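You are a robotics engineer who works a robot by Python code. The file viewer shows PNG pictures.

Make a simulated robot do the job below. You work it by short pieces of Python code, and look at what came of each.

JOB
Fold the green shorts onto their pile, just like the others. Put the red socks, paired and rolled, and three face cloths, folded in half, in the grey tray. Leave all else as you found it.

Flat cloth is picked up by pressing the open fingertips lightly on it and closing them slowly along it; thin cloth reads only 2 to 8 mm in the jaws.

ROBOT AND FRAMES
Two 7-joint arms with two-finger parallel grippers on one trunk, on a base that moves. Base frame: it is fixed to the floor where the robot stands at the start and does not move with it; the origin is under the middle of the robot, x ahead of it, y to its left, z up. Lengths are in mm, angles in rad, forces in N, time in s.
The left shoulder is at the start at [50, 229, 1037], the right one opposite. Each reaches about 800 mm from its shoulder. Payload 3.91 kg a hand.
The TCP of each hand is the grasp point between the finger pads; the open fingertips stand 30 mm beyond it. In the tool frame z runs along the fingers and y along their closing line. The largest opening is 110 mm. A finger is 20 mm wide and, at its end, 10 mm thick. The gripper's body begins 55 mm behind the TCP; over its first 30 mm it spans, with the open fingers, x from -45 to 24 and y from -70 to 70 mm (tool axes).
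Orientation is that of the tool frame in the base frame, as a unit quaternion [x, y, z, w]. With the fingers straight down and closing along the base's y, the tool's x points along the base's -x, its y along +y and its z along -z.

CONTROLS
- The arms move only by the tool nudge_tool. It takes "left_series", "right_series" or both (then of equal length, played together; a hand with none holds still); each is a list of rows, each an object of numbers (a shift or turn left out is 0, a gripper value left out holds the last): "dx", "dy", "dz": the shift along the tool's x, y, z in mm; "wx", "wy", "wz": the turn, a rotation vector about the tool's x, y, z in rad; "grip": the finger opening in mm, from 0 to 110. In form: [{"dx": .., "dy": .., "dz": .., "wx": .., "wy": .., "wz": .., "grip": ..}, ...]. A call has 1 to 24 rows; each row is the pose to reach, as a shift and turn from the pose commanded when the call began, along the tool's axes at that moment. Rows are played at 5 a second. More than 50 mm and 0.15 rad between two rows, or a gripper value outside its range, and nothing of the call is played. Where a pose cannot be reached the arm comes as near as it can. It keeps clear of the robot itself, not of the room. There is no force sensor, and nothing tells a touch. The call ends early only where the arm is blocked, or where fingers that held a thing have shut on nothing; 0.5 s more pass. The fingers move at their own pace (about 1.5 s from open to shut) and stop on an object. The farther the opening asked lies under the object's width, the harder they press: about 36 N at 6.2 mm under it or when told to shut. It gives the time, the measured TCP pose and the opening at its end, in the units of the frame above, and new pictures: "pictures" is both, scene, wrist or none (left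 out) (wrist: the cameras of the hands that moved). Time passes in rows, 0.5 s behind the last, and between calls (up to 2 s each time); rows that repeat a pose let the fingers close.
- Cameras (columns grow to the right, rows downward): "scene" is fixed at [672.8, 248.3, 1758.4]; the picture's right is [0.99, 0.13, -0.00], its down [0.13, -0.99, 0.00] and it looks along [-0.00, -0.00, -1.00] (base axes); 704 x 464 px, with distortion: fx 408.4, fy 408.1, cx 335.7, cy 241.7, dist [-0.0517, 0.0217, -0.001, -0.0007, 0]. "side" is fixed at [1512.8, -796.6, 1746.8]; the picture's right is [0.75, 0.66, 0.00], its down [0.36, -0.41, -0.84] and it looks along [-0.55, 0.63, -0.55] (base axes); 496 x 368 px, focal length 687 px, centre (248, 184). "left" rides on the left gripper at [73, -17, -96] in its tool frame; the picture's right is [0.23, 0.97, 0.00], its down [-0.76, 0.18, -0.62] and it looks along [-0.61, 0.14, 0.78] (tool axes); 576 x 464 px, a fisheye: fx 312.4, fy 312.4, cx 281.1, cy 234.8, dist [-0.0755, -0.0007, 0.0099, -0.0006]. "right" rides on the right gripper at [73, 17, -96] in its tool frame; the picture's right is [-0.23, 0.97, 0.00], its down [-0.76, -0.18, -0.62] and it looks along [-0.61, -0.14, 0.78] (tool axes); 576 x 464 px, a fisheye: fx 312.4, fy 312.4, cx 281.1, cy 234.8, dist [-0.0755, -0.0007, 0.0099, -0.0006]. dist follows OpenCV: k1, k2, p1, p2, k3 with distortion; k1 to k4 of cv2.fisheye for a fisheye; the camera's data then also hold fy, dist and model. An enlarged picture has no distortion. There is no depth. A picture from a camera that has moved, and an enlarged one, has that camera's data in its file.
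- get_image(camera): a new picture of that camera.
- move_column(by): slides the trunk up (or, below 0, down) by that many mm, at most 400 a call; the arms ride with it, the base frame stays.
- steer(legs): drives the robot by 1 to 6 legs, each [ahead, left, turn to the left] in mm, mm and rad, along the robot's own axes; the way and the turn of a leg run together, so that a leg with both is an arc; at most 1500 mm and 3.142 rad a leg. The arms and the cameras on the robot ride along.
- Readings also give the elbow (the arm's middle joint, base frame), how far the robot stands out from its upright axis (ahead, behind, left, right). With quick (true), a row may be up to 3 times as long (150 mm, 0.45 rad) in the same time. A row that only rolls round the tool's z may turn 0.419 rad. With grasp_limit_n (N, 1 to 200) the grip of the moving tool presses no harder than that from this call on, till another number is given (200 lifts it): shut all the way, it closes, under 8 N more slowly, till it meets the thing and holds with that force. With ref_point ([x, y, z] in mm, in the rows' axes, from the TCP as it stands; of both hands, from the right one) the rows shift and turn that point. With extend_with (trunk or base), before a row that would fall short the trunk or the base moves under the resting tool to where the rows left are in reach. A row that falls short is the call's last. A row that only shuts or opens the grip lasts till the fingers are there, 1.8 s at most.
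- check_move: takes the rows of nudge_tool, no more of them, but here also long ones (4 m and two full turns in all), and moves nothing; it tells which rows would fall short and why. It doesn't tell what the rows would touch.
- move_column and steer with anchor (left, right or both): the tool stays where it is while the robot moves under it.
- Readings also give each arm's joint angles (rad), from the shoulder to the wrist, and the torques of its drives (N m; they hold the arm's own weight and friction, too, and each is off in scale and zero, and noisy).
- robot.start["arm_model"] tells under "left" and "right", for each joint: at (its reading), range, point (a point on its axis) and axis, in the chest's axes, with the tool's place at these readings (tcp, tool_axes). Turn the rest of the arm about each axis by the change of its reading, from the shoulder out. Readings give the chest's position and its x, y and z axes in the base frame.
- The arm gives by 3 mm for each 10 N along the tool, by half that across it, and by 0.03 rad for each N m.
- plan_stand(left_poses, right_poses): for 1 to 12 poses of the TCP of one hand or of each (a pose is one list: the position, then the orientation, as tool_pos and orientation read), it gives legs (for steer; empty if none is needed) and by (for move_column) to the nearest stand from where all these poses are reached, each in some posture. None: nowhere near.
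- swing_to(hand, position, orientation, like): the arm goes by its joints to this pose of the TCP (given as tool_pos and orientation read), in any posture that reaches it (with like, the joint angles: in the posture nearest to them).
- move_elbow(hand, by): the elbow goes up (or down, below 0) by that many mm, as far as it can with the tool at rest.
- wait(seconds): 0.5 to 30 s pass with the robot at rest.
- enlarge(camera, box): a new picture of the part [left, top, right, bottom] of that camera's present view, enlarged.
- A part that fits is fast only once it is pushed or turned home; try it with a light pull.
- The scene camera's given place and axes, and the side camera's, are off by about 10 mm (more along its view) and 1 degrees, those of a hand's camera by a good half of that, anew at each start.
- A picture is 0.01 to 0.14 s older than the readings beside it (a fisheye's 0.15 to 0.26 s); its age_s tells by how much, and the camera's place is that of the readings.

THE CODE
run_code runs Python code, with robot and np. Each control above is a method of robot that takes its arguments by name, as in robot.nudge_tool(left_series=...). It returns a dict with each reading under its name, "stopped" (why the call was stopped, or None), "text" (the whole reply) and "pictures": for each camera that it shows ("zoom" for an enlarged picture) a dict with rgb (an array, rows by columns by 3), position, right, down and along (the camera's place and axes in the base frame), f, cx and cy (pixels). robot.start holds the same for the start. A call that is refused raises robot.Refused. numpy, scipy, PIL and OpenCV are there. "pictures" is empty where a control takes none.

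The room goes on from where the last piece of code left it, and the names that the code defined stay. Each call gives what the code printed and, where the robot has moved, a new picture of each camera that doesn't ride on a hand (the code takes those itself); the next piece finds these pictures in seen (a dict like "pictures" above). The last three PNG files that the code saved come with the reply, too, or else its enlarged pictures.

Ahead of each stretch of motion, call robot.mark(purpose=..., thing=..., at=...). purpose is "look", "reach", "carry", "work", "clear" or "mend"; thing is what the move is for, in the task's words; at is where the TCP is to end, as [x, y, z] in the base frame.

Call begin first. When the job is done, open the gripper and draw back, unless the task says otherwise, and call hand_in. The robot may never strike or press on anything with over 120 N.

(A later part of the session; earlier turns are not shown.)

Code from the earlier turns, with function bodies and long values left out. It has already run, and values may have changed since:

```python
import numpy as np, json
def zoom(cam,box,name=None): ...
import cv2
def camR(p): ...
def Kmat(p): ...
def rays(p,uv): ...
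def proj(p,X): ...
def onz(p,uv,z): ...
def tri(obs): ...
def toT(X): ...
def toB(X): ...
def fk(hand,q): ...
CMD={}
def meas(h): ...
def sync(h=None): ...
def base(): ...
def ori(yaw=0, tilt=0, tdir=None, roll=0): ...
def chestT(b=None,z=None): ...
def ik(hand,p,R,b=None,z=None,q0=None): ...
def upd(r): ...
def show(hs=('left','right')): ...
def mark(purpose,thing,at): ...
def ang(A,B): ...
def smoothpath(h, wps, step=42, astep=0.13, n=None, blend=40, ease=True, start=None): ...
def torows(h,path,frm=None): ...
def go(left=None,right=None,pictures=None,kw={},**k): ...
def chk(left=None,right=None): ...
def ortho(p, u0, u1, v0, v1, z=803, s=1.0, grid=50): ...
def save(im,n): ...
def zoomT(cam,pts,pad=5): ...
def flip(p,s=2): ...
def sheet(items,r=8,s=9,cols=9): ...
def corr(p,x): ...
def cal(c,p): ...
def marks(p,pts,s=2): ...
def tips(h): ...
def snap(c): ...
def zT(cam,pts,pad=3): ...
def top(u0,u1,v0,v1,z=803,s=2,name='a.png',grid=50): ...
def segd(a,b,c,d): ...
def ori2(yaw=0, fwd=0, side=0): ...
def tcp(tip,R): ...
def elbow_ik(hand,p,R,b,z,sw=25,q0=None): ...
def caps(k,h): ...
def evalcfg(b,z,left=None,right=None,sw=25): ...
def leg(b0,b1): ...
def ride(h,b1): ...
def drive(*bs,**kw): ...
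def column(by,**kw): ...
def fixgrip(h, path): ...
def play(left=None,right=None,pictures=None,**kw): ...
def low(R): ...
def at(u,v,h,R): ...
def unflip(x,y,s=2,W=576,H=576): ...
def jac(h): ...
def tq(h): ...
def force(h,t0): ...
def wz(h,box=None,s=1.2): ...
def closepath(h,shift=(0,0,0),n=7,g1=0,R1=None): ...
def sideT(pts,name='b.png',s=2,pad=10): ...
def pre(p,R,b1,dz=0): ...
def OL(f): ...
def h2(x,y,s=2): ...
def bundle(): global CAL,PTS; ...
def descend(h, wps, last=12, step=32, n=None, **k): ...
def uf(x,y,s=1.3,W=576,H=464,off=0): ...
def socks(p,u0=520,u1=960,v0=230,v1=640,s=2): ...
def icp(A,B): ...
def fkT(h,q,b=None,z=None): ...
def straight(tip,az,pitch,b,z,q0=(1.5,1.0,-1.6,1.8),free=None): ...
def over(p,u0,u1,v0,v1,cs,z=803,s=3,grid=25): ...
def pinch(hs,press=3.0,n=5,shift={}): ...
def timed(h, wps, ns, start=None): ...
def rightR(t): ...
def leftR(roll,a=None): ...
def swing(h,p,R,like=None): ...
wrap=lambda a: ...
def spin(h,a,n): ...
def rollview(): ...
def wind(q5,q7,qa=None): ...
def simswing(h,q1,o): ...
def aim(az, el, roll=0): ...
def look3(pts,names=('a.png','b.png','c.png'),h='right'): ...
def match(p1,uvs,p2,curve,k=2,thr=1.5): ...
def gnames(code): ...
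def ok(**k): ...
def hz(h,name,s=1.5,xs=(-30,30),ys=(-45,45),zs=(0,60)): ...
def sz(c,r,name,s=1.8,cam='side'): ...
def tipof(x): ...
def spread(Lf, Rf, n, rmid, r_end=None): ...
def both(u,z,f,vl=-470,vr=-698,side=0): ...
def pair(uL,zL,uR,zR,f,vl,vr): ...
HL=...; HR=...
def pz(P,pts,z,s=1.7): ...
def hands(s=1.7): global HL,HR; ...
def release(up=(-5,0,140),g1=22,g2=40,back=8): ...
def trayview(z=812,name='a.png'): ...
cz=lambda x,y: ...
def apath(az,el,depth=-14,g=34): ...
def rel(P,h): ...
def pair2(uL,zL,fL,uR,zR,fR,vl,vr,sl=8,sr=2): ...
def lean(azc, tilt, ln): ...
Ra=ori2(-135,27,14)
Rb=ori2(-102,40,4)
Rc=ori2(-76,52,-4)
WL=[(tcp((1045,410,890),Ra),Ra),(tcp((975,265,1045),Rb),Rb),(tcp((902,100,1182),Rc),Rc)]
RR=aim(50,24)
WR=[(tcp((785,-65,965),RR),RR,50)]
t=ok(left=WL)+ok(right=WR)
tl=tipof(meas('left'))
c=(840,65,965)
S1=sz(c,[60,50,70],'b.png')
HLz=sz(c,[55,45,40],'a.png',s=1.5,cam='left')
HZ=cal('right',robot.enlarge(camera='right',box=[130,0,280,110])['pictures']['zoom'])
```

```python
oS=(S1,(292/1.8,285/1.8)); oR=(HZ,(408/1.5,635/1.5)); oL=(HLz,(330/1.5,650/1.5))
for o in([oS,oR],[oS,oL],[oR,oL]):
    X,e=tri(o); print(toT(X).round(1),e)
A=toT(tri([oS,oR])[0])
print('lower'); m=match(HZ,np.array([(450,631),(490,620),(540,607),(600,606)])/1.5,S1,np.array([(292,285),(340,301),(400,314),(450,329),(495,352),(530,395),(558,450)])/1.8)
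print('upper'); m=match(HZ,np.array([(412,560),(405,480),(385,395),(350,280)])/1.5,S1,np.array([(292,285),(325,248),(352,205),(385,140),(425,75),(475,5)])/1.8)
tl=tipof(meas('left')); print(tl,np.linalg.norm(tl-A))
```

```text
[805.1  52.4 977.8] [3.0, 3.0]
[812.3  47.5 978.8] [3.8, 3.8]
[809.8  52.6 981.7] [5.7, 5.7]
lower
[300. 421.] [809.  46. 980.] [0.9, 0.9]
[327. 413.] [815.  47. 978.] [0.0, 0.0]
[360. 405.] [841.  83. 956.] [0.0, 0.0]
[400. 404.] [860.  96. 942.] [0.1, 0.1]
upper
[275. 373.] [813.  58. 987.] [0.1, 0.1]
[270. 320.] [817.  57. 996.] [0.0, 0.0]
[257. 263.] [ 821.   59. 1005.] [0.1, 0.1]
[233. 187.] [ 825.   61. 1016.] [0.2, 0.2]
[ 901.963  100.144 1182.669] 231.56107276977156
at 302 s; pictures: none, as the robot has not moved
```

```python
A=np.array([808.,50,979]); RA=aim(40,27); d=RA[:,2]; c=A+8*RA[:,0]
W=[(tcp(c-45*d+[6,-14,-6],RA),RA,48),(tcp(c-16*d,RA),RA,46)]
t=ok(right=W+[(tcp(c+20*d,RA),RA)]); print(t)
mark('reach','white face cloth',tcp(c+18*d,RA))
r=go(right=W,step=26,blend=20); print(r['stopped'],'out of reach' in r['text']); show(['right'])
S1=sz(A,45,'b.png'); HZ=hz('right','a.png',zs=(20,80))
```

```text
every row is in reach
None False
right [ 778.9   26.2 1007.8] cmd [ 779.4   26.  1007. ] z [ 0.69  0.57 -0.45] y [ 0.64 -0.77  0.  ] gap 46.2 q [1.042, 0.609, -0.981, 1.901, -1.943, 0.838, 0.026] elb [ 423. -254.  991.]
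base [305.511 218.122  -0.374] chest z 1114.8 t 305.3
at 306 s; pictures: scene, side, b.png, a.png
```

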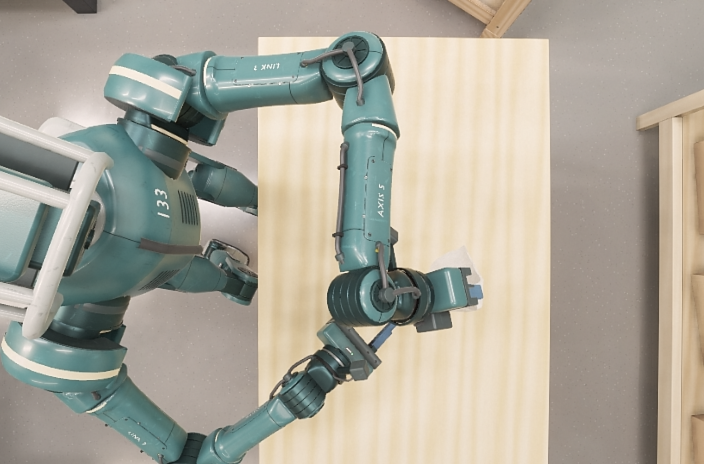

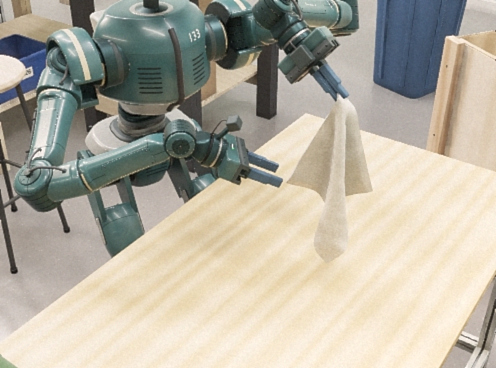

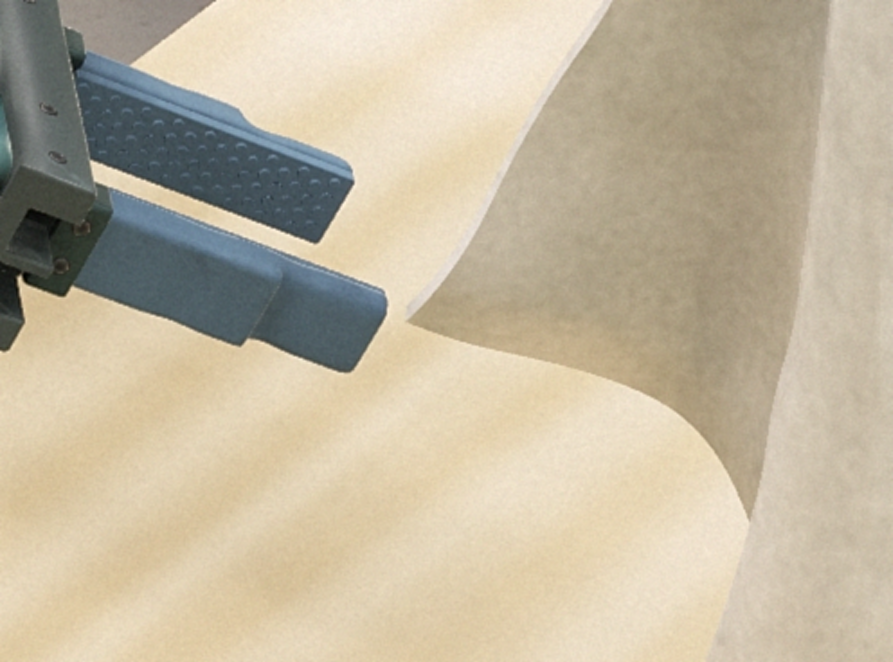

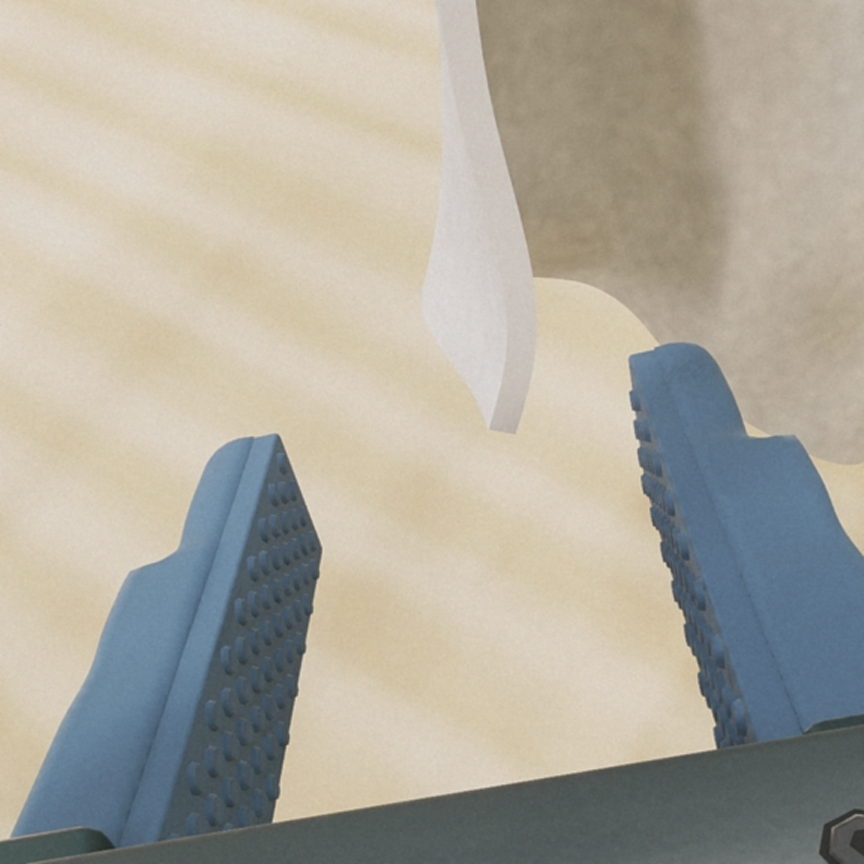

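```python
X,e=tri([(S1,(406/1.8,319/1.8)),(HZ,(508/1.5,433/1.5))]); A2=toT(X); p,Rx=meas('right'); print(A2,e,Rx.T@(A2-p))
c=A2+8*RA[:,0]-2*RA[:,1]; g=tcp(c+18*RA[:,2],RA)
P=smoothpath('right',[(g,RA,36)],step=14)+[(g,RA,24),(g,RA,13),(g,RA,0),(g,RA,None)]
r=play(right=P); print(r['stopped'],'out of reach' in r['text']); show(['right'])
HZ=hz('right','a.png',zs=(10,60),xs=(-20,25),ys=(-35,35)); S1=sz(A,40,'b.png')
print(np.linalg.norm(tipof(CMD['left'])-tipof(CMD['right'])))
```

```text
[811.601  46.778 982.739] [1.3, 1.3] [-5.108  5.008 45.521]
None False
right [804.9  43.8 995.5] cmd [804.9  43.8 995.3] z [ 0.69  0.57 -0.45] y [ 0.64 -0.77  0.  ] gap 4.2 q [1.051, 0.515, -1.012, 1.798, -1.981, 0.819, 0.007] elb [ 445. -234.  986.]
base [305.511 218.122  -0.374] chest z 1114.8 t 317.9
217.9829883071643
at 318 s; pictures: scene, side, a.png, b.png
```

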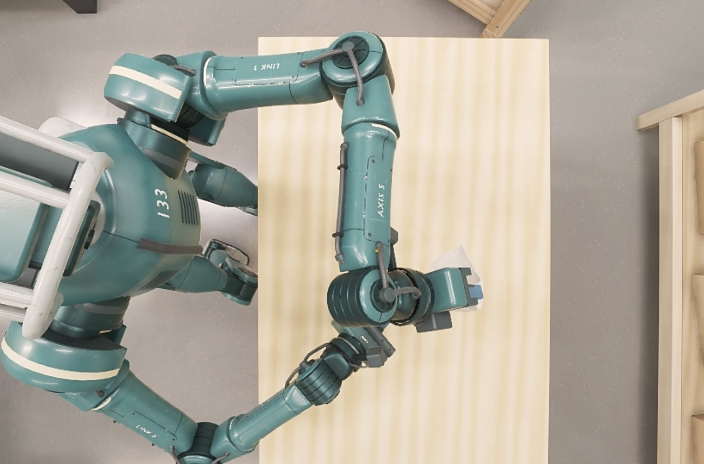

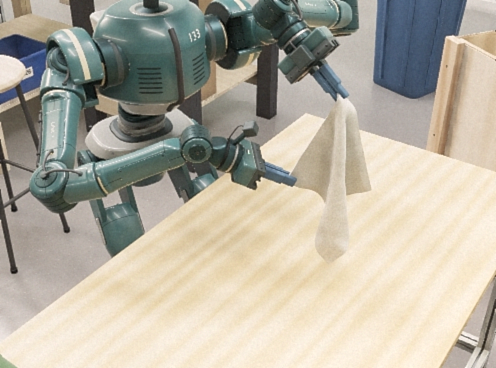

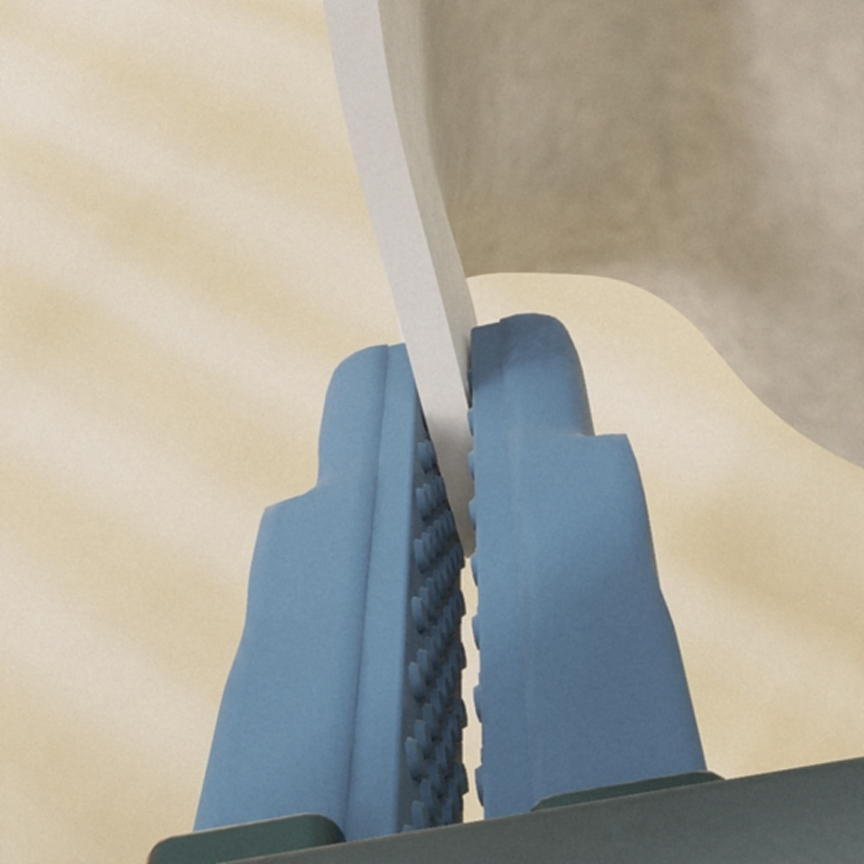

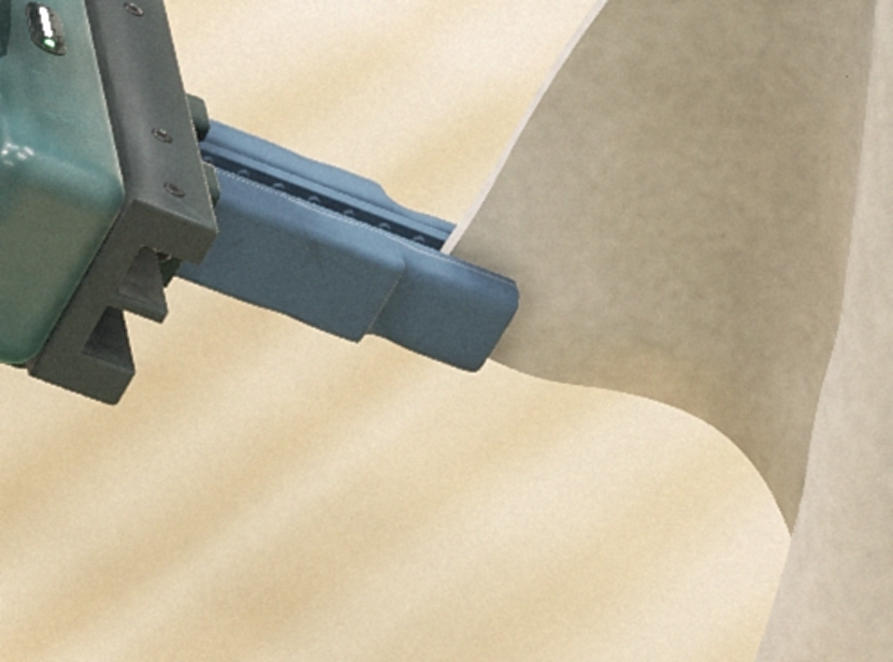

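```python
bT=np.array([305,-583,0.])
l,q=pair2(910,1135,34,910,1135,34,-468,-704,sl=3,sr=0); Lf=pre(*l,bT); Rf=pre(*q,bT); print(tipof(Lf),tipof(Rf))
PL,PR=spread(Lf,Rf,13,10)
print(max(ang(PR[i][1],PR[i+1][1]) for i in range(12)),max(np.linalg.norm(PR[i][0]-PR[i+1][0]) for i in range(12)))
t=ok(left=PL,right=PR); print(t)
for i in(2,5,8,12): evalcfg(base(),1115,left=PL[i][:2],right=PR[i][:2])
if 'every row' in t:
    mark('work','white face cloth',Rf[0])
    r=play(left=PL,right=PR); print(r['stopped'],'out of reach' in r['text']); show()
    c=(tipof(Lf)+tipof(Rf))/2-[0,0,120]
    S1=sz(c,[70,150,160],'c.png'); hands(1.5)
```

```text
[ 910.724  104.247 1135.   ] [ 824.542 -115.454 1135.   ]
0.10447595525611904 21.226021223733838
every row is in reach
[305.511 218.122  -0.374] 1115 l: L468 e0 body217 q[ 2.2  0.4 -1.8  1.5  1.3 -1.4  0.1] r: L411 e0 body227 q[ 2.   0.6 -2.1  1.8 -1.4  0.3 -0. ] arms 86
[305.511 218.122  -0.374] 1115 l: L472 e0 body224 q[ 2.2  0.4 -1.9  1.5  1.4 -1.4 -0.1] r: L424 e0 body238 q[ 2.1  0.6 -2.1  1.7 -1.3  0.6 -0.2] arms 94
[305.511 218.122  -0.374] 1115 l: L480 e0 body230 q[ 2.2  0.4 -1.9  1.5  1.5 -1.3 -0.4] r: L450 e0 body244 q[ 2.2  0.6 -2.   1.6 -1.3  1.  -0.4] arms 88
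[305.511 218.122  -0.374] 1115 l: L493 e0 body234 q[ 2.2  0.4 -1.9  1.4  1.7 -1.3 -0.6] r: L489 e0 body239 q[ 2.2  0.4 -1.9  1.4 -1.4  1.3 -0.6] arms 78
None False
left [ 894.4  109.6 1159.9] cmd [ 894.6  109.2 1159.8] z [ 0.54 -0.17 -0.83] y [ 0.76 -0.33  0.56] gap 2.8 q [1.866, 0.438, -1.349, 1.422, 1.26, -1.653, -0.649] elb [ 736.  414. 1203.]
right [ 808.4 -110.  1160.2] cmd [ 808.9 -109.3 1159.9] z [ 0.52 -0.2  -0.83] y [ 0.77 -0.31  0.56] gap 4.0 q [1.791, 0.428, -1.23, 1.414, -1.93, 1.684, -0.668] elb [ 488. -223. 1184.]
base [305.511 218.122  -0.374] chest z 1114.8 t 321.0
at 322 s; pictures: scene, side, c.png, a.png, b.png
```

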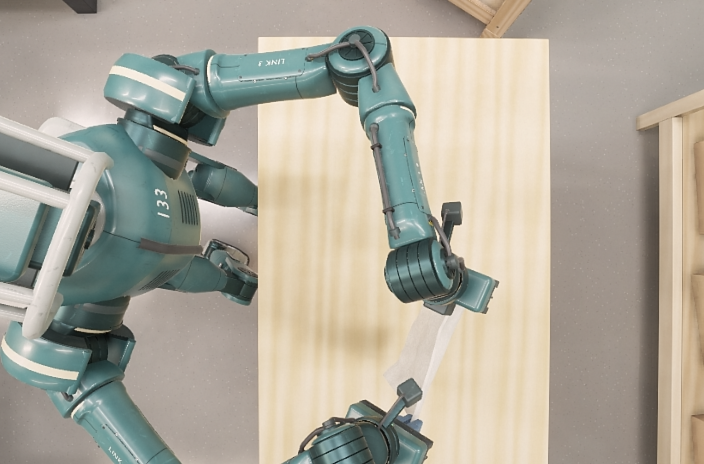

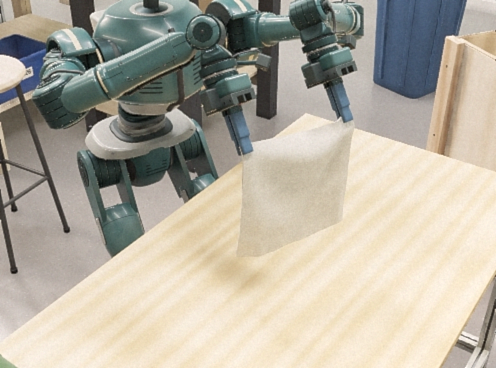

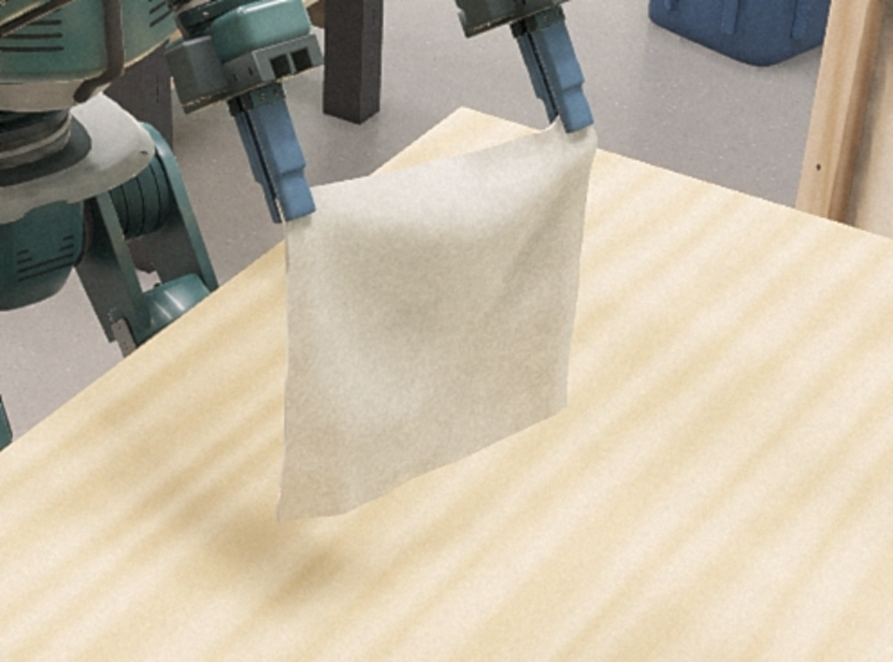

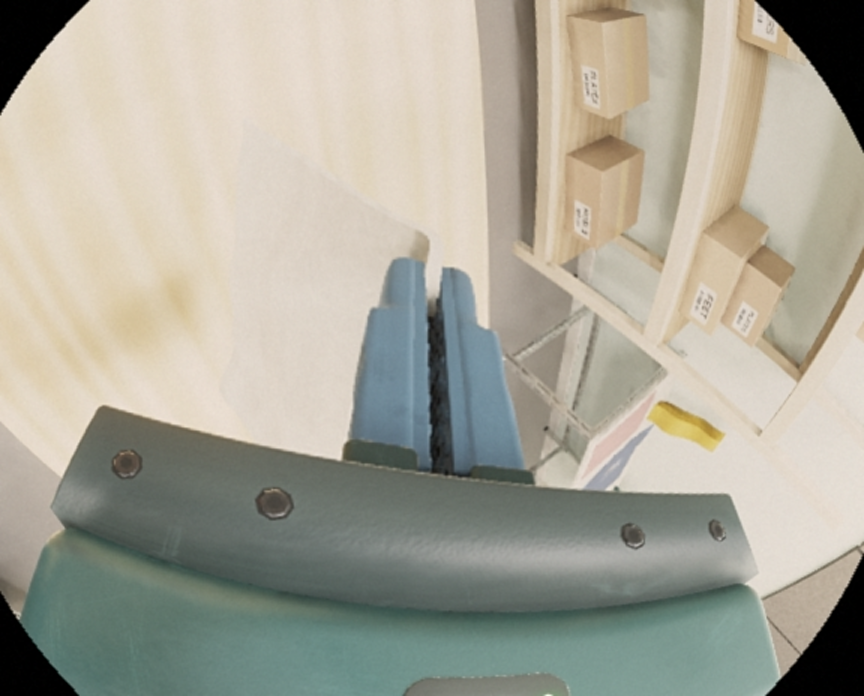

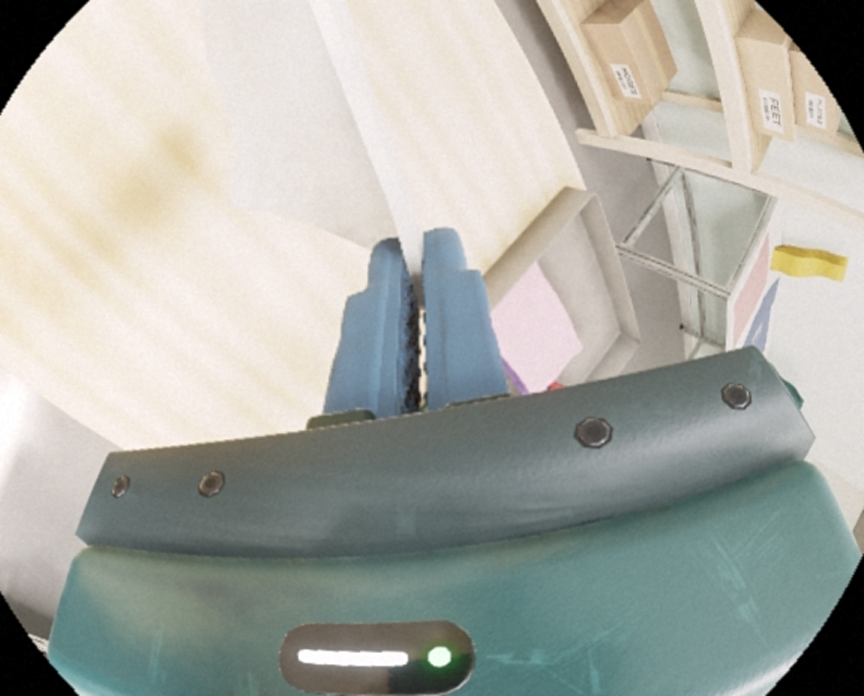

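```python
X,e=tri([(S1,(566/1.8,407/1.8)),(HL,(247/1.5,126/1.5))]); BL=toT(X); print(BL,e,rel(BL,'left'))
X,e=tri([(S1,(277/1.8,521/1.8)),(HR,(228/1.5,202/1.5))]); BR=toT(X); print(BR,e,rel(BR,'right')); print(np.linalg.norm(BL-BR))
S2=sz(tipof(meas('left')),35,'c.png',s=1.5)
mark('carry','white face cloth',l[0])
r=drive(bT); print(r['stopped']); show(); hands()
```

```text
[921.719 107.198 892.157] [0.7, 0.7] [   9.    6. -243.]
[ 807.117 -116.557  880.97 ] [3.6, 3.6] [ -15.   -7. -254.]
251.64463362496852
None
left [ 883.2 -471.3 1160. ] cmd [ 883.2 -471.3 1160. ] z [ 0.56  0.04 -0.83] y [ 0.83 -0.04  0.56] gap 2.8 q [1.866, 0.438, -1.349, 1.422, 1.26, -1.653, -0.653] elb [ 625. -245. 1203.]
right [ 882.7 -706.6 1160.1] cmd [ 882.7 -706.6 1160.1] z [ 0.56  0.   -0.83] y [ 0.83 -0.01  0.56] gap 4.0 q [1.789, 0.428, -1.23, 1.415, -1.93, 1.682, -0.665] elb [ 625. -929. 1184.]
base [ 297.512 -580.26    -0.01 ] chest z 1114.9 t 330.5
at 331 s; pictures: scene, side, c.png, a.png, b.png
```

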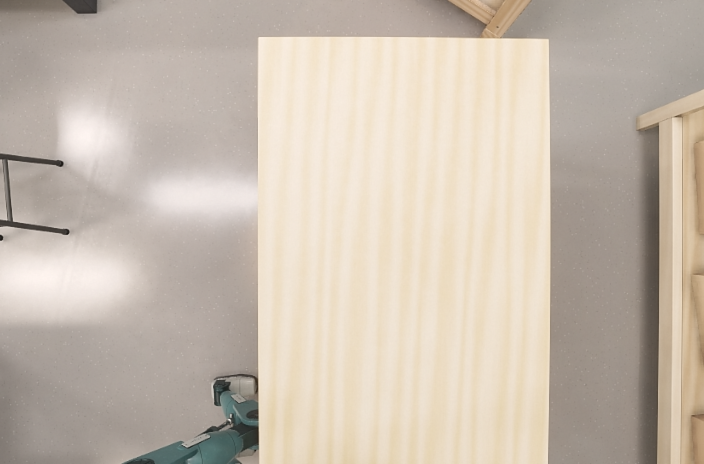

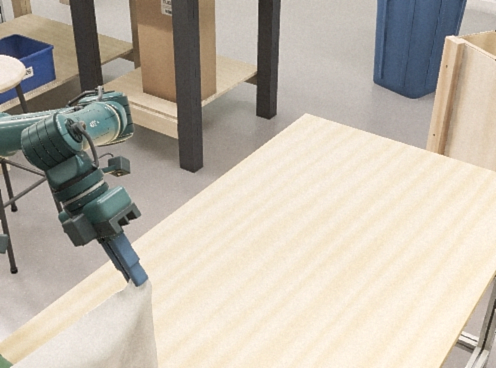

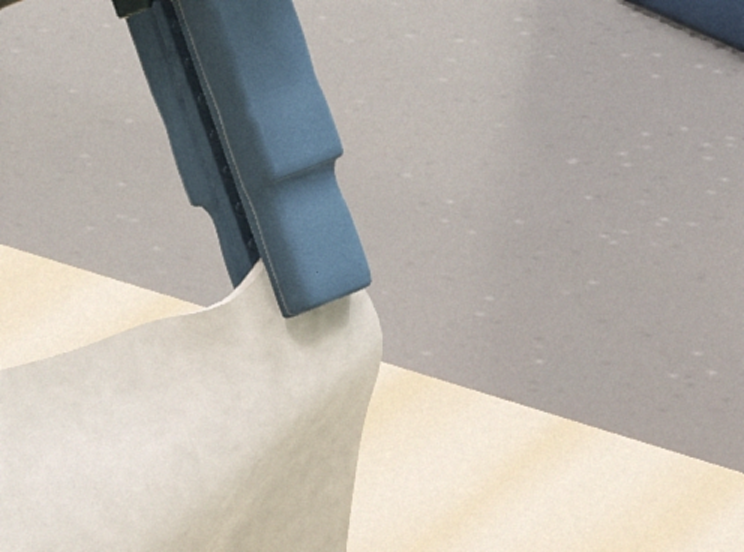

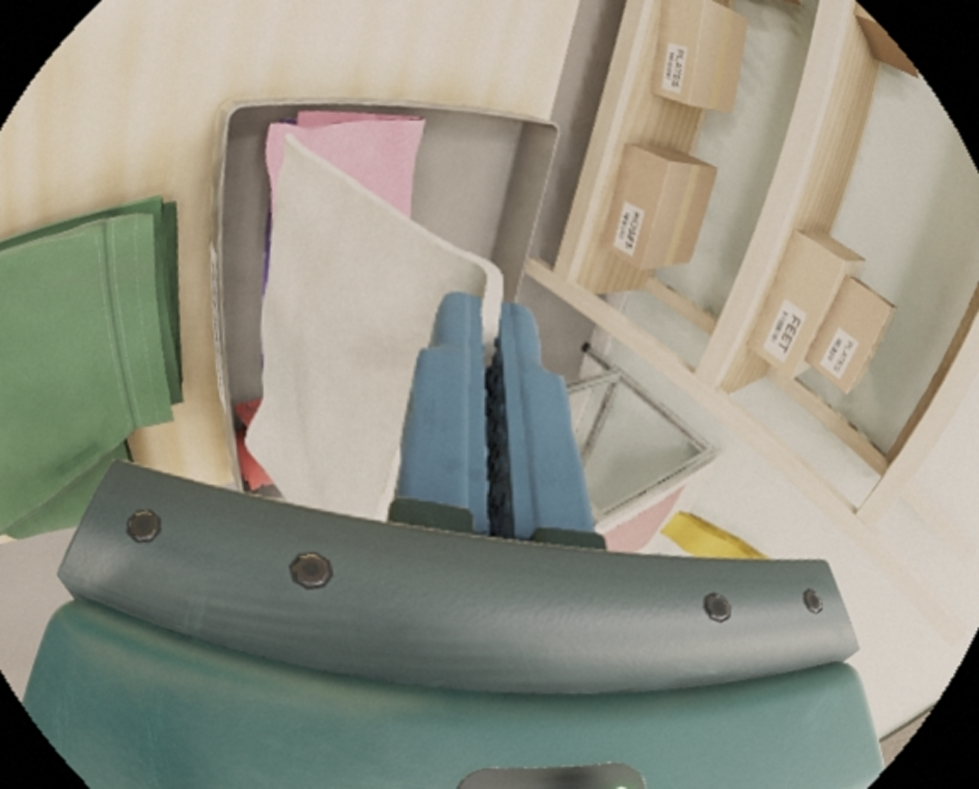

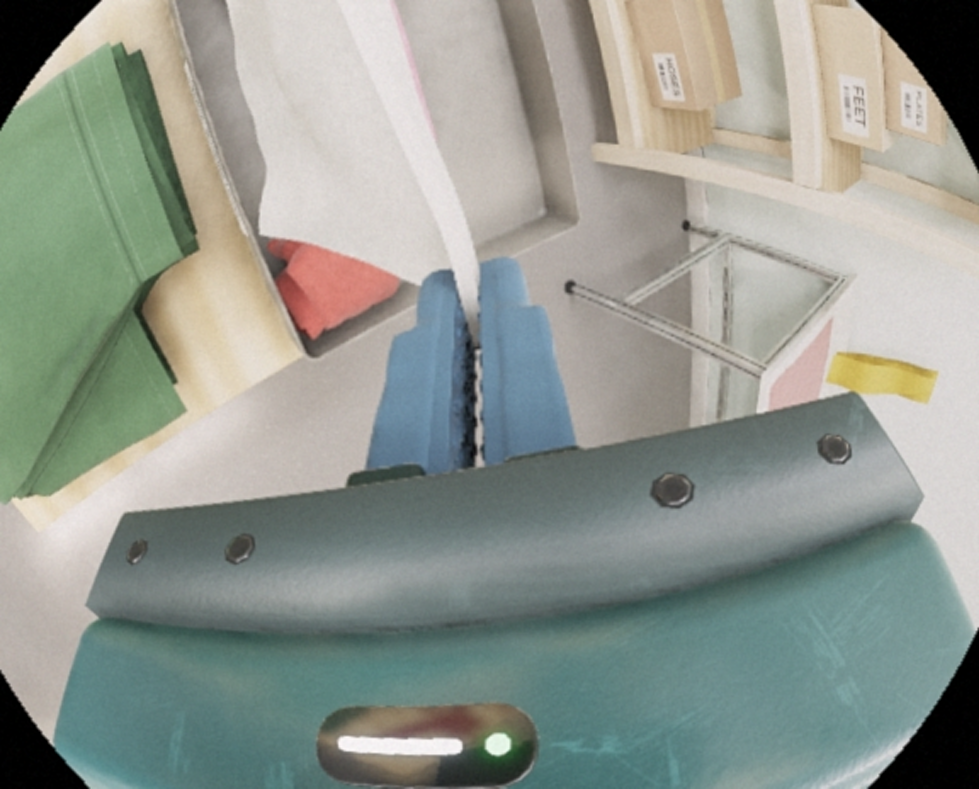

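```python
X,e=tri([(HL,(244/1.7,440/1.7)),(HR,(259/1.7,234/1.7))]); print(toT(X),e)
pz(HL,[(287,135),(280,190),(272,250),(261,320),(262,395)],891); pz(HR,[(259,234),(266,165),(250,110),(236,60),(227,5)],890)
vl,vr=-470,-706
K=[(930,1076,32,936,1076,32),(968,1048,34,970,1048,34),(1015,1008,39,1015,1008,39),(1084,946,48,1084,946,48),(1048,918,41,1048,918,41),(1003,886,31,1003,886,31)]
WW=[pair2(*k,vl,vr,sl=3,sr=0) for k in K]; ns=[4,2,3,4,3,4]
PL=timed('left',[w[0] for w in WW],ns); PR=timed('right',[w[1] for w in WW],ns)
evalcfg(base(),1115,left=WW[3][0],right=WW[3][1]); print(ok(left=PL,right=PR))
```

```text
[ 882.528 -719.094  880.432] [1.5, 1.5]
(287, 135) 891 [ 914. -458.  891.]
(280, 190) 891 [ 913. -498.  891.]
(272, 250) 891 [ 910. -542.  891.]
(261, 320) 891 [ 903. -597.  891.]
(262, 395) 891 [ 902. -666.  891.]
(259, 234) 890 [ 880. -717.  890.]
(266, 165) 890 [ 901. -674.  890.]
(250, 110) 890 [ 904. -631.  890.]
(236, 60) 890 [ 905. -591.  890.]
(227, 5) 890 [ 910. -546.  890.]
[ 297.512 -580.26    -0.01 ] 1115 l: L585 e0 body200 q[ 1.7  0.1 -2.   0.7  1.3 -0.8 -0.7] r: L585 e0 body203 q[ 1.7  0.1 -2.   0.7 -1.8  0.7 -0.7] arms 79
every row is in reach
at 331 s; pictures: scene, side
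```

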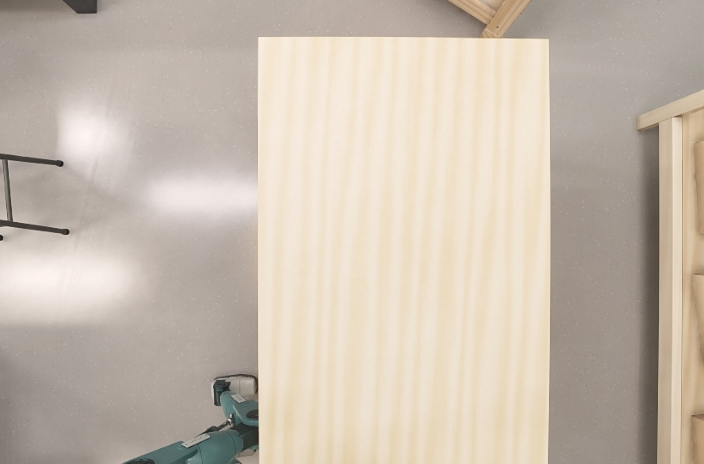

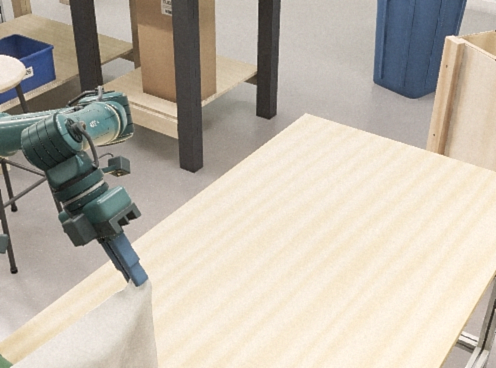

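```python
K=[(916,1116,33,921,1119,33),(930,1074,33,939,1080,33),(966,1046,35,972,1051,35),(1014,1007,39,1016,1011,39),(1083,945,48,1083,948,48),(1049,917,41,1049,919,41),(1004,886,31,1004,886,31)]
WW=[pair2(*k,vl,vr,sl=3,sr=0) for k in K]; ns=[2,2,2,3,4,3,4]
PL=timed('left',[w[0] for w in WW],ns); PR=timed('right',[w[1] for w in WW],ns)
t=ok(left=PL,right=PR); print(t)
if 'every row' in t:
    mark('work','white face cloth',WW[-1][0][0])
    r=play(left=PL,right=PR); print(r['stopped'],'out of reach' in r['text']); show(); hands()
```

```text
every row is in reach
None False
left [ 988.9 -470.5  911.6] cmd [ 988.5 -471.3  911.7] z [ 0.51  0.05 -0.86] y [ 0.86 -0.02  0.51] gap 2.8 q [1.464, 0.267, -1.506, 0.977, 1.051, -1.183, -0.775] elb [ 653. -297. 1084.]
right [ 987.9 -706.   911.4] cmd [ 988.5 -706.   911.7] z [ 0.52  0.   -0.86] y [ 0.86 -0.    0.52] gap 4.0 q [1.417, 0.269, -1.403, 0.979, -2.126, 1.176, -0.815] elb [ 645. -881. 1072.]
base [ 297.535 -580.061   -0.01 ] chest z 1115.2 t 335.7
at 336 s; pictures: scene, side, a.png, b.png
```

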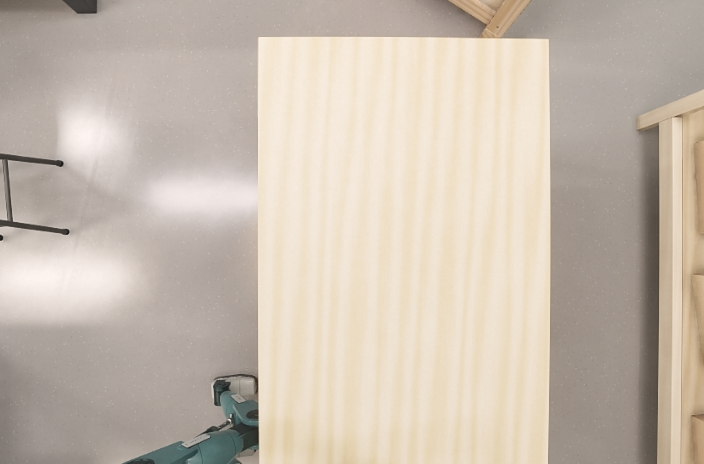

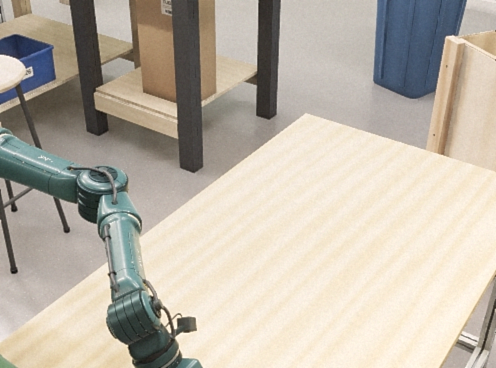

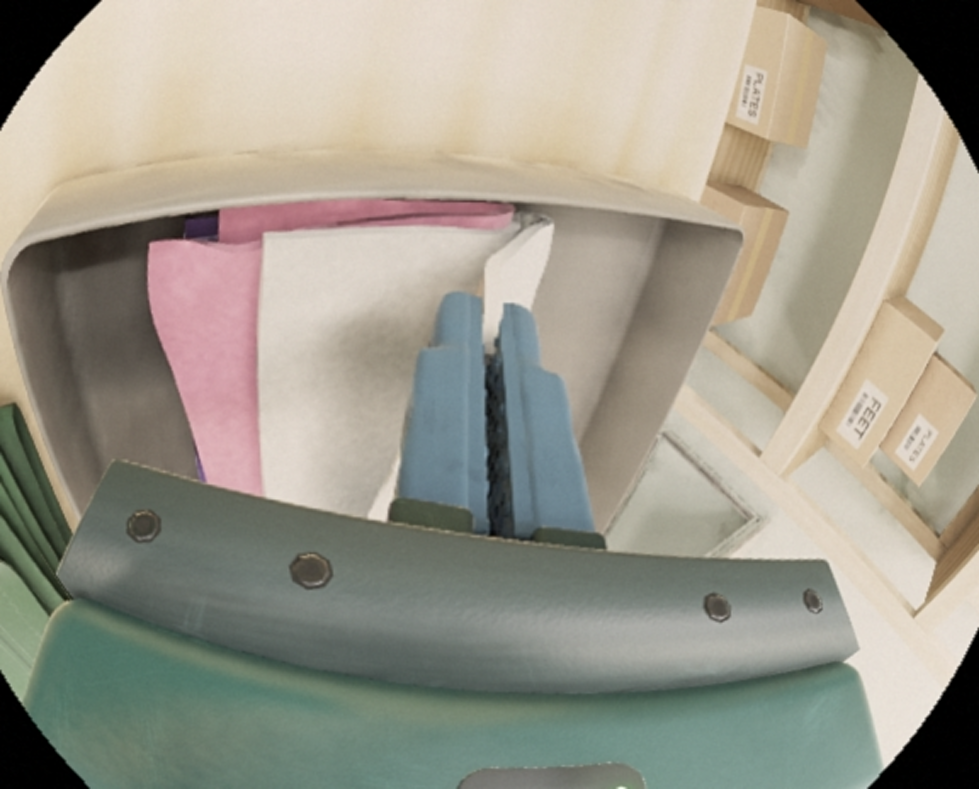

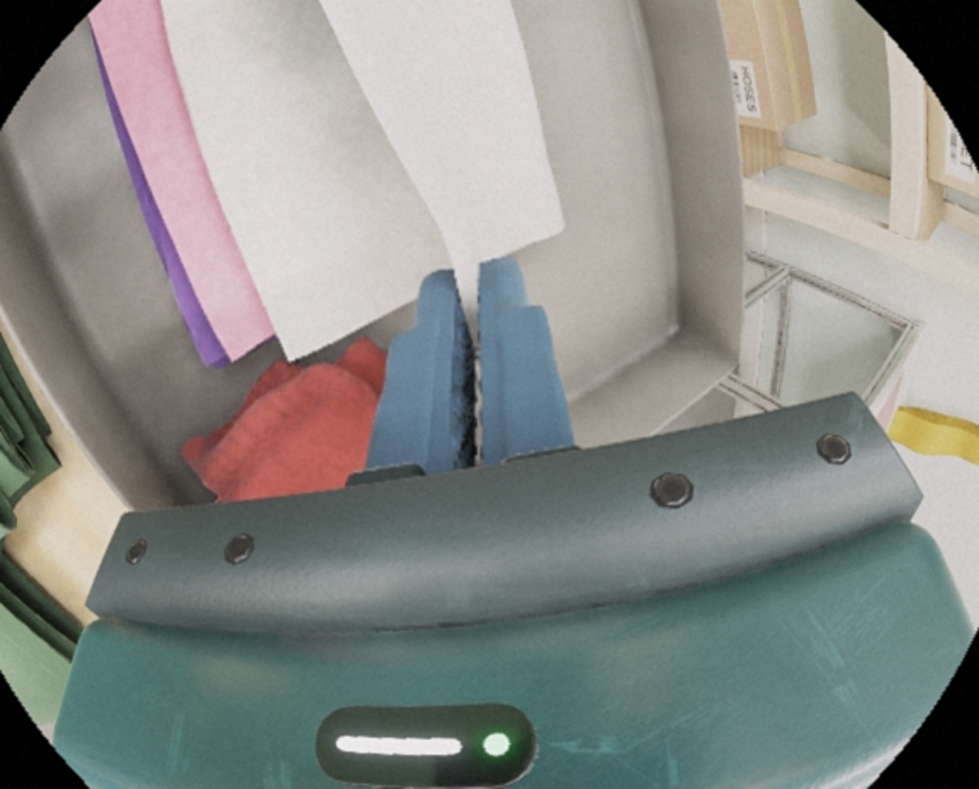

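```python
pz(HL,[(263,233),(257,360),(264,495),(440,226)],826); pz(HL,[(553,222)],826); pz(HL,[(149,242),(219,212),(186,220)],818)
pz(HR,[(289,362),(215,195),(163,5),(418,297)],823); pz(HR,[(564,230),(515,5)],826); pz(HR,[(232,363)],819)
```

```text
(263, 233) 826 [ 957. -461.  826.]
(257, 360) 826 [ 956. -509.  826.]
(264, 495) 826 [ 955. -580.  826.]
(440, 226) 826 [1022. -461.  826.]
(553, 222) 826 [1076. -458.  826.]
(149, 242) 818 [ 918. -462.  818.]
(219, 212) 818 [ 943. -455.  818.]
(186, 220) 818 [ 931. -457.  818.]
(289, 362) 823 [ 952. -729.  823.]
(215, 195) 823 [ 952. -659.  823.]
(163, 5) 823 [ 955. -584.  823.]
(418, 297) 823 [1008. -730.  823.]
(564, 230) 826 [1080. -728.  826.]
(515, 5) 826 [1080. -623.  826.]
(232, 363) 819 [ 932. -719.  819.]
at 336 s; pictures: none, as the robot has not moved
```

```python
WW=[pair2(984,861,28,984,859,28,-472,-711,sl=3,sr=0),pair2(973,835,26,971,832,26,-473,-715,sl=3,sr=0)]; ns=[3,4]
PL=timed('left',[w[0] for w in WW],ns); PR=timed('right',[w[1] for w in WW],ns)
mark('work','white face cloth',WW[-1][0][0])
r=play(left=PL,right=PR); print(r['stopped'],'out of reach' in r['text']); show(); hands()
```

```text
None False
left [ 960.7 -474.   863.3] cmd [ 959.8 -474.4  861.9] z [ 0.44  0.05 -0.9 ] y [ 0.9  -0.02  0.44] gap 2.8 q [1.389, 0.288, -1.515, 1.042, 1.045, -1.206, -0.726] elb [ 648. -290. 1062.]
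right [ 958.3 -714.5  858.7] cmd [ 957.8 -715.   859. ] z [ 0.44 -0.   -0.9 ] y [ 0.9  -0.    0.44] gap 4.0 q [1.337, 0.325, -1.428, 1.063, -2.114, 1.185, -0.784] elb [ 636. -897. 1049.]
base [ 297.535 -580.061   -0.01 ] chest z 1115.3 t 337.7
at 338 s; pictures: scene, side, a.png, b.png
```

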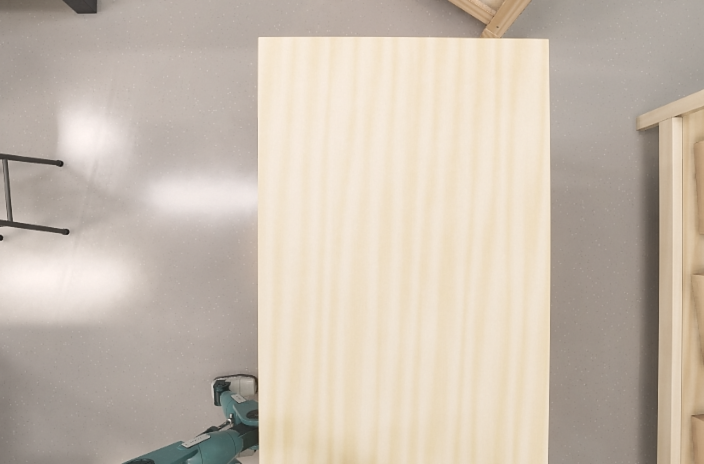

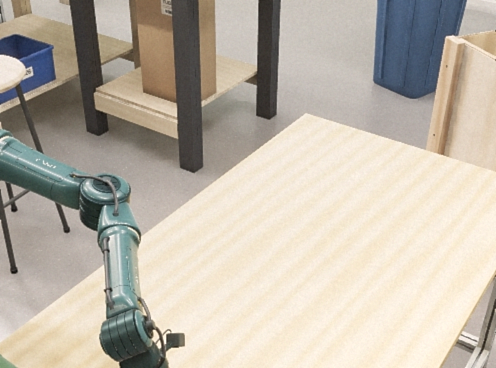

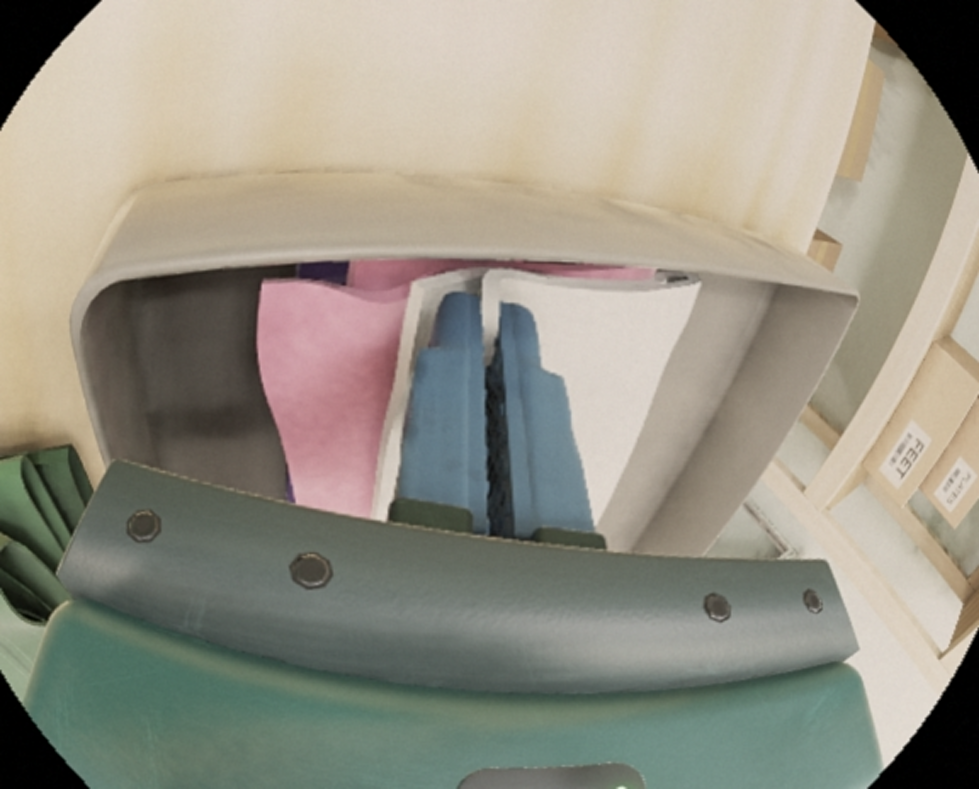

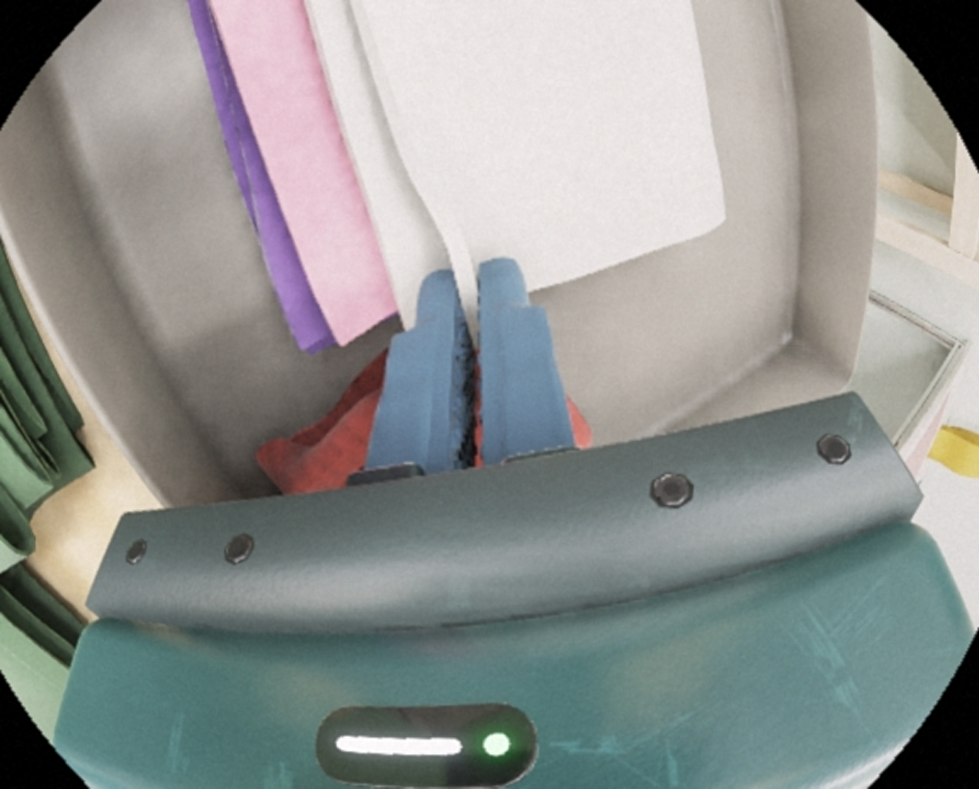

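```python
ps={}
for h in('left','right'):
    p,Rx=CMD[h]
    a=[(p+[-1,0,3],Rx,13),(p+[-3,0,6],Rx,22),(p+[-5,0,8],Rx,None)]
    ps[h]=a+timed(h,[(p+[-14,0,38],Rx,22),(p+[-25,0,150],Rx,60)],[3,4],start=(a[-1][0],Rx,22))
mark('clear','white face cloth',ps['left'][-1][0])
r=play(**ps); print(r['stopped'],'out of reach' in r['text']); show(); hands(); _=trayview(828,'c.png')
```

```text
None False
left [ 934.8 -474.2 1011.7] cmd [ 934.8 -474.4 1011.9] z [ 0.44  0.05 -0.9 ] y [ 0.9  -0.02  0.44] gap 60.0 q [1.614, 0.358, -1.415, 1.222, 1.175, -1.487, -0.721] elb [ 647. -269. 1131.]
right [ 933.  -714.3 1009.1] cmd [ 932.8 -715.  1009. ] z [ 0.44 -0.   -0.9 ] y [0.9  0.   0.44] gap 60.2 q [1.566, 0.394, -1.34, 1.246, -1.983, 1.475, -0.757] elb [ 638. -918. 1118.]
base [ 297.535 -580.061   -0.01 ] chest z 1115.0 t 340.1
at 340 s; pictures: scene, side, a.png, b.png, c.png
```

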